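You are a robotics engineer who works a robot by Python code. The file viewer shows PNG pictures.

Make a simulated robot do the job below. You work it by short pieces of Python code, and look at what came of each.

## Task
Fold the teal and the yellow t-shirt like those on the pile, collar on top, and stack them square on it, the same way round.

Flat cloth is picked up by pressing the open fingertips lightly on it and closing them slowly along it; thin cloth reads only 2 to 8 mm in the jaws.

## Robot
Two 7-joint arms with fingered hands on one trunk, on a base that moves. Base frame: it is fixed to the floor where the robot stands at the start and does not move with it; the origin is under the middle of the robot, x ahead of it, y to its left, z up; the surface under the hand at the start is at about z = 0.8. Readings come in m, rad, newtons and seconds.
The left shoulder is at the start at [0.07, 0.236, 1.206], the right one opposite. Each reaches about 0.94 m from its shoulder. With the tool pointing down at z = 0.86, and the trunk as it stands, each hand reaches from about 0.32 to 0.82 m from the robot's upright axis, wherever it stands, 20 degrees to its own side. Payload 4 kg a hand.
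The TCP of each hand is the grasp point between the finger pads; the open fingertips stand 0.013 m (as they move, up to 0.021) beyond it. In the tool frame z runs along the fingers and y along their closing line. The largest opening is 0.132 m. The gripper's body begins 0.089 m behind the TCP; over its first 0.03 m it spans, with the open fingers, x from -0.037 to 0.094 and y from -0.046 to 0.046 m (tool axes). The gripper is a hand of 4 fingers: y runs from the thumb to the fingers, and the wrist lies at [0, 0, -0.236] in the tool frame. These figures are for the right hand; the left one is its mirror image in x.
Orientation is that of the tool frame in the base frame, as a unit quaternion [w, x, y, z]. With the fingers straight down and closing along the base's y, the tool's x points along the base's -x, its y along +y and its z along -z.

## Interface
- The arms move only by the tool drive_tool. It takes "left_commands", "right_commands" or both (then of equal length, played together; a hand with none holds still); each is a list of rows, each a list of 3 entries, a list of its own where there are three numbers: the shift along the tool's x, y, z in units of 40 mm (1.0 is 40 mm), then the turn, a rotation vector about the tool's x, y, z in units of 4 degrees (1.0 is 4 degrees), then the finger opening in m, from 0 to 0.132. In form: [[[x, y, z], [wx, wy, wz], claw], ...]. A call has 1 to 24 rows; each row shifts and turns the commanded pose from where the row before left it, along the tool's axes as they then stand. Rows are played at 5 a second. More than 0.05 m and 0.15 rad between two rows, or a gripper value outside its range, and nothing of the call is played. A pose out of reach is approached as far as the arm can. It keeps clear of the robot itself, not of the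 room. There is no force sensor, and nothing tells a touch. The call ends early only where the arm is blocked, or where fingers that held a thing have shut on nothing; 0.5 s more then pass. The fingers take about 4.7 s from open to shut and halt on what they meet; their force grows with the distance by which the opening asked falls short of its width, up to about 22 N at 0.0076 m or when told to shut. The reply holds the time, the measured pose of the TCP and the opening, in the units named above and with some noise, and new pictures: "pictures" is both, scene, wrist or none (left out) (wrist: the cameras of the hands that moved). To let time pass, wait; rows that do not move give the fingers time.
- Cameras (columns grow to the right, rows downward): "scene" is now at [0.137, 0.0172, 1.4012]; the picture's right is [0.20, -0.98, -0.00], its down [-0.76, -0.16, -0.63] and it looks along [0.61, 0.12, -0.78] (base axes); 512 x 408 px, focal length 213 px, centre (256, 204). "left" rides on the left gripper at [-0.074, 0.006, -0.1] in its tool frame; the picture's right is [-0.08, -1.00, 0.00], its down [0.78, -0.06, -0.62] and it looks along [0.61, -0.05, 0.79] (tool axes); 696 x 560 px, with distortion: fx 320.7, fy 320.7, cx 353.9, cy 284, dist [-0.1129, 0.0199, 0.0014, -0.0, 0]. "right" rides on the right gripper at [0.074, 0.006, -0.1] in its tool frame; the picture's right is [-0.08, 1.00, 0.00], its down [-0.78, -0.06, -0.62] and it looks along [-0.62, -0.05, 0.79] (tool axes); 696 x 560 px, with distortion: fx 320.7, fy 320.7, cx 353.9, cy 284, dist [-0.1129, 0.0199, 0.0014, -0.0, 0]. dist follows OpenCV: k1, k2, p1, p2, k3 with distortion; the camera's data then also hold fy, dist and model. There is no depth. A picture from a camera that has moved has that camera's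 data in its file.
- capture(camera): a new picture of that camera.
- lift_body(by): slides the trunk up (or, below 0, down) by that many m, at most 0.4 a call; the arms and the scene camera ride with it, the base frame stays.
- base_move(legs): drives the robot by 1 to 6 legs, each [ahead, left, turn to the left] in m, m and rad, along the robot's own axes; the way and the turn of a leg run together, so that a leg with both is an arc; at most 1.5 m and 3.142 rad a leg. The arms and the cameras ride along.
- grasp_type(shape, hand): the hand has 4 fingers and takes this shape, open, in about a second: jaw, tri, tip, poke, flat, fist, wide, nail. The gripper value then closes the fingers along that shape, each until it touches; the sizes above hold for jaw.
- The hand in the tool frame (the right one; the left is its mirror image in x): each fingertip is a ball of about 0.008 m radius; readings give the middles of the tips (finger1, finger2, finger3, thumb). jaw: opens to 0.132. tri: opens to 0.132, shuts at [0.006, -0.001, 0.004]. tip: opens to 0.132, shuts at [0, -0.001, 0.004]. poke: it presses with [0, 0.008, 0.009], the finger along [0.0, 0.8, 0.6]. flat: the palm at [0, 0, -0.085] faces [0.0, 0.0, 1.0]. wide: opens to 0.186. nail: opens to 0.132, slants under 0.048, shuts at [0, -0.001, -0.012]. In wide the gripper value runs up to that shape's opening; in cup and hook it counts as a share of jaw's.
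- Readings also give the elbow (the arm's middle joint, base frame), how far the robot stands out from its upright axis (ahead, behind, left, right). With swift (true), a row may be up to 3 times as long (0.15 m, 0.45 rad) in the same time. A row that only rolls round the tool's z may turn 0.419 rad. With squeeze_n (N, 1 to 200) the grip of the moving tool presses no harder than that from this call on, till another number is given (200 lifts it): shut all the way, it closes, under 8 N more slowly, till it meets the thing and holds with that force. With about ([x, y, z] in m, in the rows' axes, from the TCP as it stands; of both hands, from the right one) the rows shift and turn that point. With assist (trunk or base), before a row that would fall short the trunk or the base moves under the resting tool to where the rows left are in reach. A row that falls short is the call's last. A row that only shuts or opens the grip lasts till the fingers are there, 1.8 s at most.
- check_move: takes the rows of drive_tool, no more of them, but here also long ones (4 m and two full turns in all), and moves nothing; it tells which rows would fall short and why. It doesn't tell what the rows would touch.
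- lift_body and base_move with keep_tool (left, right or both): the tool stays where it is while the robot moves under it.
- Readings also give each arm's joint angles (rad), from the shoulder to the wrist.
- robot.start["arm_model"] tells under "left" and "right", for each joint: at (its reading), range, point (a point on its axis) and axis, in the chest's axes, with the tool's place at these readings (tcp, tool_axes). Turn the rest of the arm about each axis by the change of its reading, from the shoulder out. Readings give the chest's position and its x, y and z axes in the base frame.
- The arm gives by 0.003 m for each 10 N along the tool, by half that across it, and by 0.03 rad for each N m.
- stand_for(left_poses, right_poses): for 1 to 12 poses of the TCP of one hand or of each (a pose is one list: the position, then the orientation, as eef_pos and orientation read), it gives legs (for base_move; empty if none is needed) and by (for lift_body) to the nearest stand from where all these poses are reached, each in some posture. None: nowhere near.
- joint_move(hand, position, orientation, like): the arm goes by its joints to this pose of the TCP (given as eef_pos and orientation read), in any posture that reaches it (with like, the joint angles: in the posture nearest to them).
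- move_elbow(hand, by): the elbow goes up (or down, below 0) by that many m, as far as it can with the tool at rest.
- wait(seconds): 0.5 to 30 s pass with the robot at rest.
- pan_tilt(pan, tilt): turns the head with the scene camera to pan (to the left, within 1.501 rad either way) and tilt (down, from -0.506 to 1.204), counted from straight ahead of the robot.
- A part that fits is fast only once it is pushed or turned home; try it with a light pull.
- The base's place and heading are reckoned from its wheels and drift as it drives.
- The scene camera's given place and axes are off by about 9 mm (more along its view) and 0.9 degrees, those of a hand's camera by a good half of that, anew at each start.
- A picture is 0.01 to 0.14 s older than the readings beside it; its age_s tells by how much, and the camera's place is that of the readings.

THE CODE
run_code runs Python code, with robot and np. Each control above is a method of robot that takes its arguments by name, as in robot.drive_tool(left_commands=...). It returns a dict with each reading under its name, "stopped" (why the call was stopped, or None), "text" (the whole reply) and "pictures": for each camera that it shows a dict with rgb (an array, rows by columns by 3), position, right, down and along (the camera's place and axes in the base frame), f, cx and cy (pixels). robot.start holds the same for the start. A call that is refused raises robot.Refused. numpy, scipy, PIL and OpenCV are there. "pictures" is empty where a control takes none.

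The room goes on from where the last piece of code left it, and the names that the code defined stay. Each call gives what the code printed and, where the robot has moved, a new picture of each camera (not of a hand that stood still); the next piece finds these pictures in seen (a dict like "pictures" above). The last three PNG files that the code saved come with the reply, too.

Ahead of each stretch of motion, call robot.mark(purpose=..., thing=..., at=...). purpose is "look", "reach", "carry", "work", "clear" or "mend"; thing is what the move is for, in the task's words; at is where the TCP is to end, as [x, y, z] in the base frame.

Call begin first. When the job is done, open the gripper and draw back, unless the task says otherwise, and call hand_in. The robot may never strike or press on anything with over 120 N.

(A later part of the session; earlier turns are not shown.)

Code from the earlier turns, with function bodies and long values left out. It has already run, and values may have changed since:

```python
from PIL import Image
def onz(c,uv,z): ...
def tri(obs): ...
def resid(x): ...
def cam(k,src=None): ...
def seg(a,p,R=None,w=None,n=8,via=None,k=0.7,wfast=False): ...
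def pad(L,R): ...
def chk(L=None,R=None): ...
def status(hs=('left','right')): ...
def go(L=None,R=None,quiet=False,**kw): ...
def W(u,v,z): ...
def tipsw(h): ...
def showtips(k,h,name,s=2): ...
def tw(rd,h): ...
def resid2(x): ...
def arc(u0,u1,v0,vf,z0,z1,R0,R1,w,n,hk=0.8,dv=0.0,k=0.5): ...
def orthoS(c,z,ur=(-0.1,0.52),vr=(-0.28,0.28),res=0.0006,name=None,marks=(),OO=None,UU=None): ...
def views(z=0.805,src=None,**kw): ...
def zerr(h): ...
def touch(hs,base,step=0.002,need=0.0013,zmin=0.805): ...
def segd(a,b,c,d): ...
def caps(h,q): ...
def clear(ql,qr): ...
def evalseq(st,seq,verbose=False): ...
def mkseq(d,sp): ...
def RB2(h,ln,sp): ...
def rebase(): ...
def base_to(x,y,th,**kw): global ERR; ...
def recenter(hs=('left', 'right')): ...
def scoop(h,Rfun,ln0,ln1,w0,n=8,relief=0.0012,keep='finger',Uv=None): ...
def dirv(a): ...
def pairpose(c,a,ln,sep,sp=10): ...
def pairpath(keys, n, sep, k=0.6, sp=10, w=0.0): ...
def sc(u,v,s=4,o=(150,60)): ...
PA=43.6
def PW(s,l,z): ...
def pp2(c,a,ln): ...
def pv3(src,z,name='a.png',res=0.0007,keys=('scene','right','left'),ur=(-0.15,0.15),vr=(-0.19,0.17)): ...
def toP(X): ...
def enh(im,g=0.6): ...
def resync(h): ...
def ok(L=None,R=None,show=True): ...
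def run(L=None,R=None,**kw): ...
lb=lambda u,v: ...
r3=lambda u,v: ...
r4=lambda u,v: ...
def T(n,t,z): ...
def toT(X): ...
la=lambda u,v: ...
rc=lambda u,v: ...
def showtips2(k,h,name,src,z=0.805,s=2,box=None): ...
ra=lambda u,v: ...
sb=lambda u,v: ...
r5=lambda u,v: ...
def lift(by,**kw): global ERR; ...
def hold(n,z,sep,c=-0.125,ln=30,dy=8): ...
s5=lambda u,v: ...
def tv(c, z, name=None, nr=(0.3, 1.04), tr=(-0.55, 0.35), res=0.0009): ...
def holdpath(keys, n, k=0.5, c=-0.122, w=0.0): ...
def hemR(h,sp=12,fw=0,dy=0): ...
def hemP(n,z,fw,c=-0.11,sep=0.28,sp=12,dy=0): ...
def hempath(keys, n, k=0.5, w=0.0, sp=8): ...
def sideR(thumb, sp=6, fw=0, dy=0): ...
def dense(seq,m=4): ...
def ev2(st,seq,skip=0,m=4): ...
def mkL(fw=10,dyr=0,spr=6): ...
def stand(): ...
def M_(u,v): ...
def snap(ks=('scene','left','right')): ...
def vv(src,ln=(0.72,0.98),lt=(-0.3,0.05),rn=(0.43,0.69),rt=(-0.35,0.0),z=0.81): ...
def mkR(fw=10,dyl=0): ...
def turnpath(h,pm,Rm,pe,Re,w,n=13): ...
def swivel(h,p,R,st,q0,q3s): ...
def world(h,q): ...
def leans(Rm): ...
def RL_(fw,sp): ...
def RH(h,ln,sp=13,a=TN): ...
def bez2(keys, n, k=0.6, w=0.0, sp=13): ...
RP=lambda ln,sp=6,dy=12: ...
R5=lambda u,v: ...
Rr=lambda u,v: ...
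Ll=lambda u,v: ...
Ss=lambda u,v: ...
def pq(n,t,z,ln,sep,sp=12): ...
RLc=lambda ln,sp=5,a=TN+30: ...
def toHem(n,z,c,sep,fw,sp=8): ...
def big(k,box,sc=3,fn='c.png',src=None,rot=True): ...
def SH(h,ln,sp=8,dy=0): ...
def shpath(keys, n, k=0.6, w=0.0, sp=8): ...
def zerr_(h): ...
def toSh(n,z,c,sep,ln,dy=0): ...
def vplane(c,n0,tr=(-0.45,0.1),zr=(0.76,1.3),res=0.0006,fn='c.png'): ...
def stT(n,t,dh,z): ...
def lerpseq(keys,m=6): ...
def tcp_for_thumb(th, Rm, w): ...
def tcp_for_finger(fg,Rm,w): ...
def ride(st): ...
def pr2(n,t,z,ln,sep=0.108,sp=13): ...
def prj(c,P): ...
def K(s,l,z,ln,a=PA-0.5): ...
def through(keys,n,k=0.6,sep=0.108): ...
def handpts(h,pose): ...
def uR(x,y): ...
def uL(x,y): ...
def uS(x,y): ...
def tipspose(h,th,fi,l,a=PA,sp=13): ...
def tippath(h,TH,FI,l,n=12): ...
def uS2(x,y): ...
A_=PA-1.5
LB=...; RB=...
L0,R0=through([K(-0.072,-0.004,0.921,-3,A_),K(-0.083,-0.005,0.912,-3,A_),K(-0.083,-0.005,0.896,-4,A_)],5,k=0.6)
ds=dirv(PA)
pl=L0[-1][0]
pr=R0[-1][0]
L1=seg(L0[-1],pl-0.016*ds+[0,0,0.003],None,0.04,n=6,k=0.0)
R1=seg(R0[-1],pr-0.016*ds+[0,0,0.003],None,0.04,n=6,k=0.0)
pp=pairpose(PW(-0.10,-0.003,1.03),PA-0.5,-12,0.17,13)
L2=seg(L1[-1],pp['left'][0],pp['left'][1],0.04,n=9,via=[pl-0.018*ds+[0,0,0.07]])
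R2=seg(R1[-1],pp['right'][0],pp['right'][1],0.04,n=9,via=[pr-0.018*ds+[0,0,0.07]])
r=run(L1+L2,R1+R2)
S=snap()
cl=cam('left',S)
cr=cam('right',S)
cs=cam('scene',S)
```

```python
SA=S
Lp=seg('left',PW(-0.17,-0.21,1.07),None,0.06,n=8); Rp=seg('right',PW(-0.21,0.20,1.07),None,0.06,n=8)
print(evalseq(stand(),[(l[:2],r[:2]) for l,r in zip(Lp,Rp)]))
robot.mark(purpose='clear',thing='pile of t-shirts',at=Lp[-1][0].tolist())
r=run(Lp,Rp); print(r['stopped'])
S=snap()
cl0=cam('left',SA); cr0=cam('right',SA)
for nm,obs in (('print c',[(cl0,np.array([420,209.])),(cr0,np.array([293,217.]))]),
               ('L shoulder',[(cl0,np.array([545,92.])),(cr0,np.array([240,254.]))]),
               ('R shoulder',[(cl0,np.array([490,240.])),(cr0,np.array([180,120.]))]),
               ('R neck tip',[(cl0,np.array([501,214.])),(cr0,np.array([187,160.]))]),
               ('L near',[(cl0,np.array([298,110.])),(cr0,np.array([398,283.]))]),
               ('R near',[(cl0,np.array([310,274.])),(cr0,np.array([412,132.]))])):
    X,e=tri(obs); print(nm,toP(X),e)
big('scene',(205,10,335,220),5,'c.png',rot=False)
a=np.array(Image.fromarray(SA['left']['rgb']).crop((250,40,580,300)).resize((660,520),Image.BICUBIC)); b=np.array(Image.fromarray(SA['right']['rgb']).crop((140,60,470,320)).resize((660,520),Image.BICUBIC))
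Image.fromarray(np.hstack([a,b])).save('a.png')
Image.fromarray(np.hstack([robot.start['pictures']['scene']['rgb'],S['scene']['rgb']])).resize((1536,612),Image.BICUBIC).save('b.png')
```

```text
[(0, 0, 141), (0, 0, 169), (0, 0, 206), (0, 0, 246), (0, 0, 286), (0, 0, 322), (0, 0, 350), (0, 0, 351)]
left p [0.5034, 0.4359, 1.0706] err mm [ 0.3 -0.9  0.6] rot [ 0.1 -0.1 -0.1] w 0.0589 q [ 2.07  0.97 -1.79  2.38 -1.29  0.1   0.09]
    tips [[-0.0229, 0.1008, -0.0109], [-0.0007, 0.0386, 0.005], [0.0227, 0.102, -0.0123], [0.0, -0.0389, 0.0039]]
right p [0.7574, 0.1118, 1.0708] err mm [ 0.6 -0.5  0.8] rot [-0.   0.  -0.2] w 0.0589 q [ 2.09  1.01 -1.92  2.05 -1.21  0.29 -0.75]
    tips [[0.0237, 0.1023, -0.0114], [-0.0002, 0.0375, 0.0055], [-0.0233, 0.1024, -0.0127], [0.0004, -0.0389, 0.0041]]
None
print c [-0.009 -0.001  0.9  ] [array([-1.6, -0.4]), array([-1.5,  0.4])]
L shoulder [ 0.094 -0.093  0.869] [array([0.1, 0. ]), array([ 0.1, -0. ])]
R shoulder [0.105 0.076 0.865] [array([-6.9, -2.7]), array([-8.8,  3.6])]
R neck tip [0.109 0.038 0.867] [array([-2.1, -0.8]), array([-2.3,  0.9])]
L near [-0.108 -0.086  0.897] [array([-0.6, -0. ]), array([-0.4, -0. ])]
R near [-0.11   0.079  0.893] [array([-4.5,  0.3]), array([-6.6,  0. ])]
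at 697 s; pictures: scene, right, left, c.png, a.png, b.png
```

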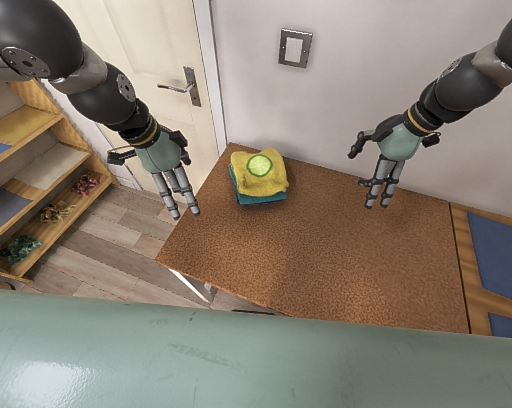

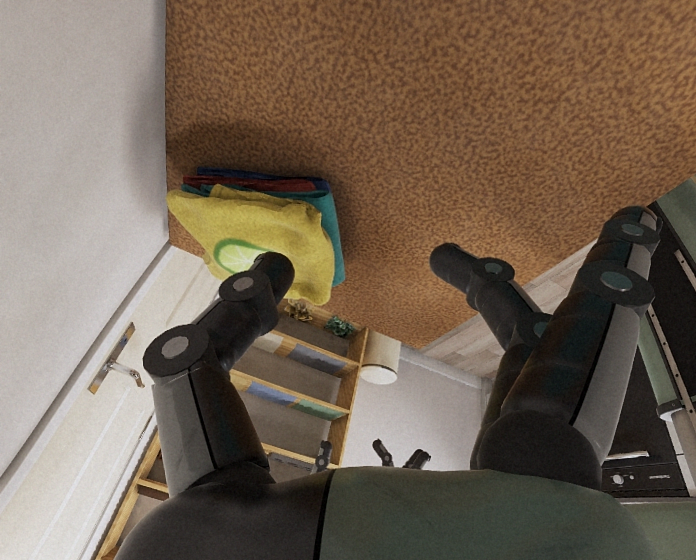

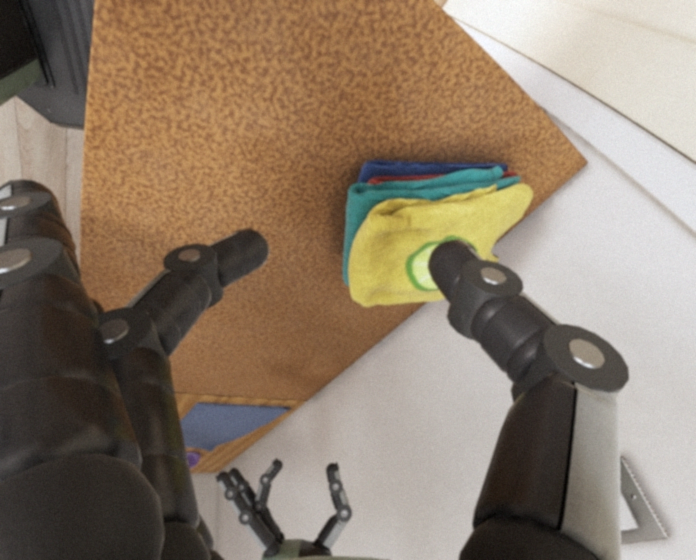

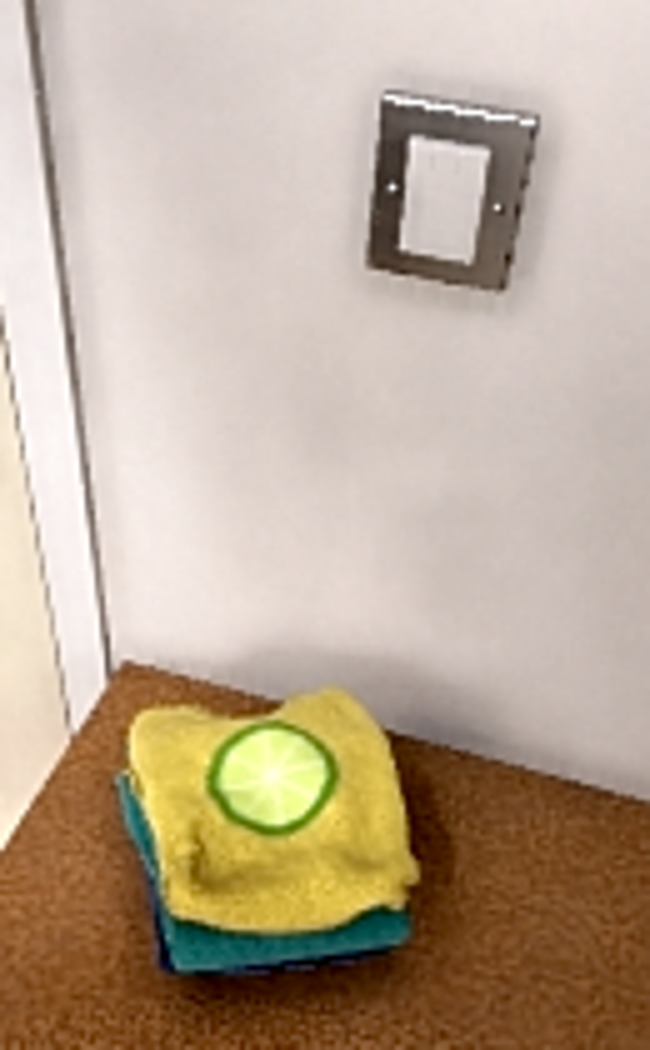

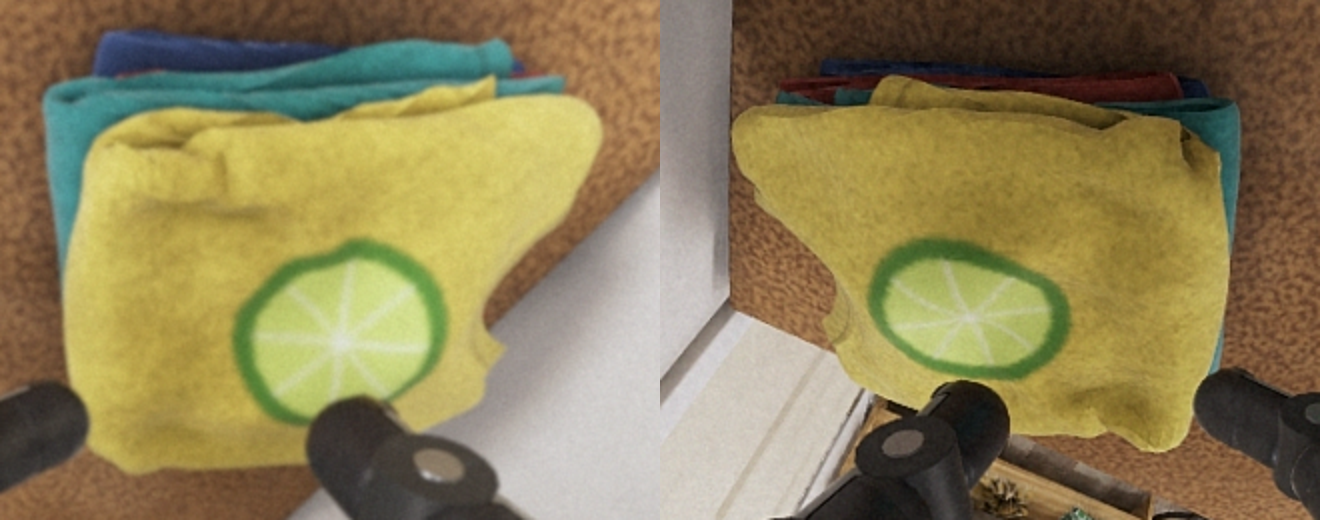

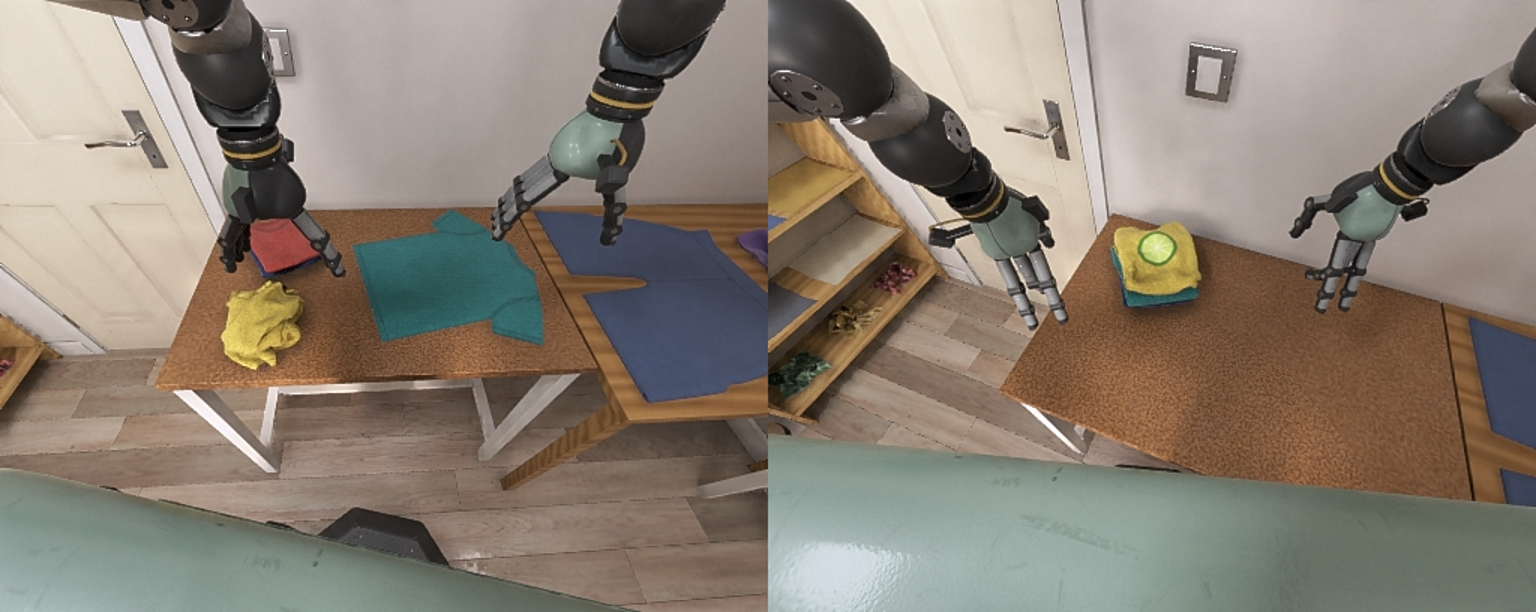

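Request:
hand_in()

```text
Handed in.
```

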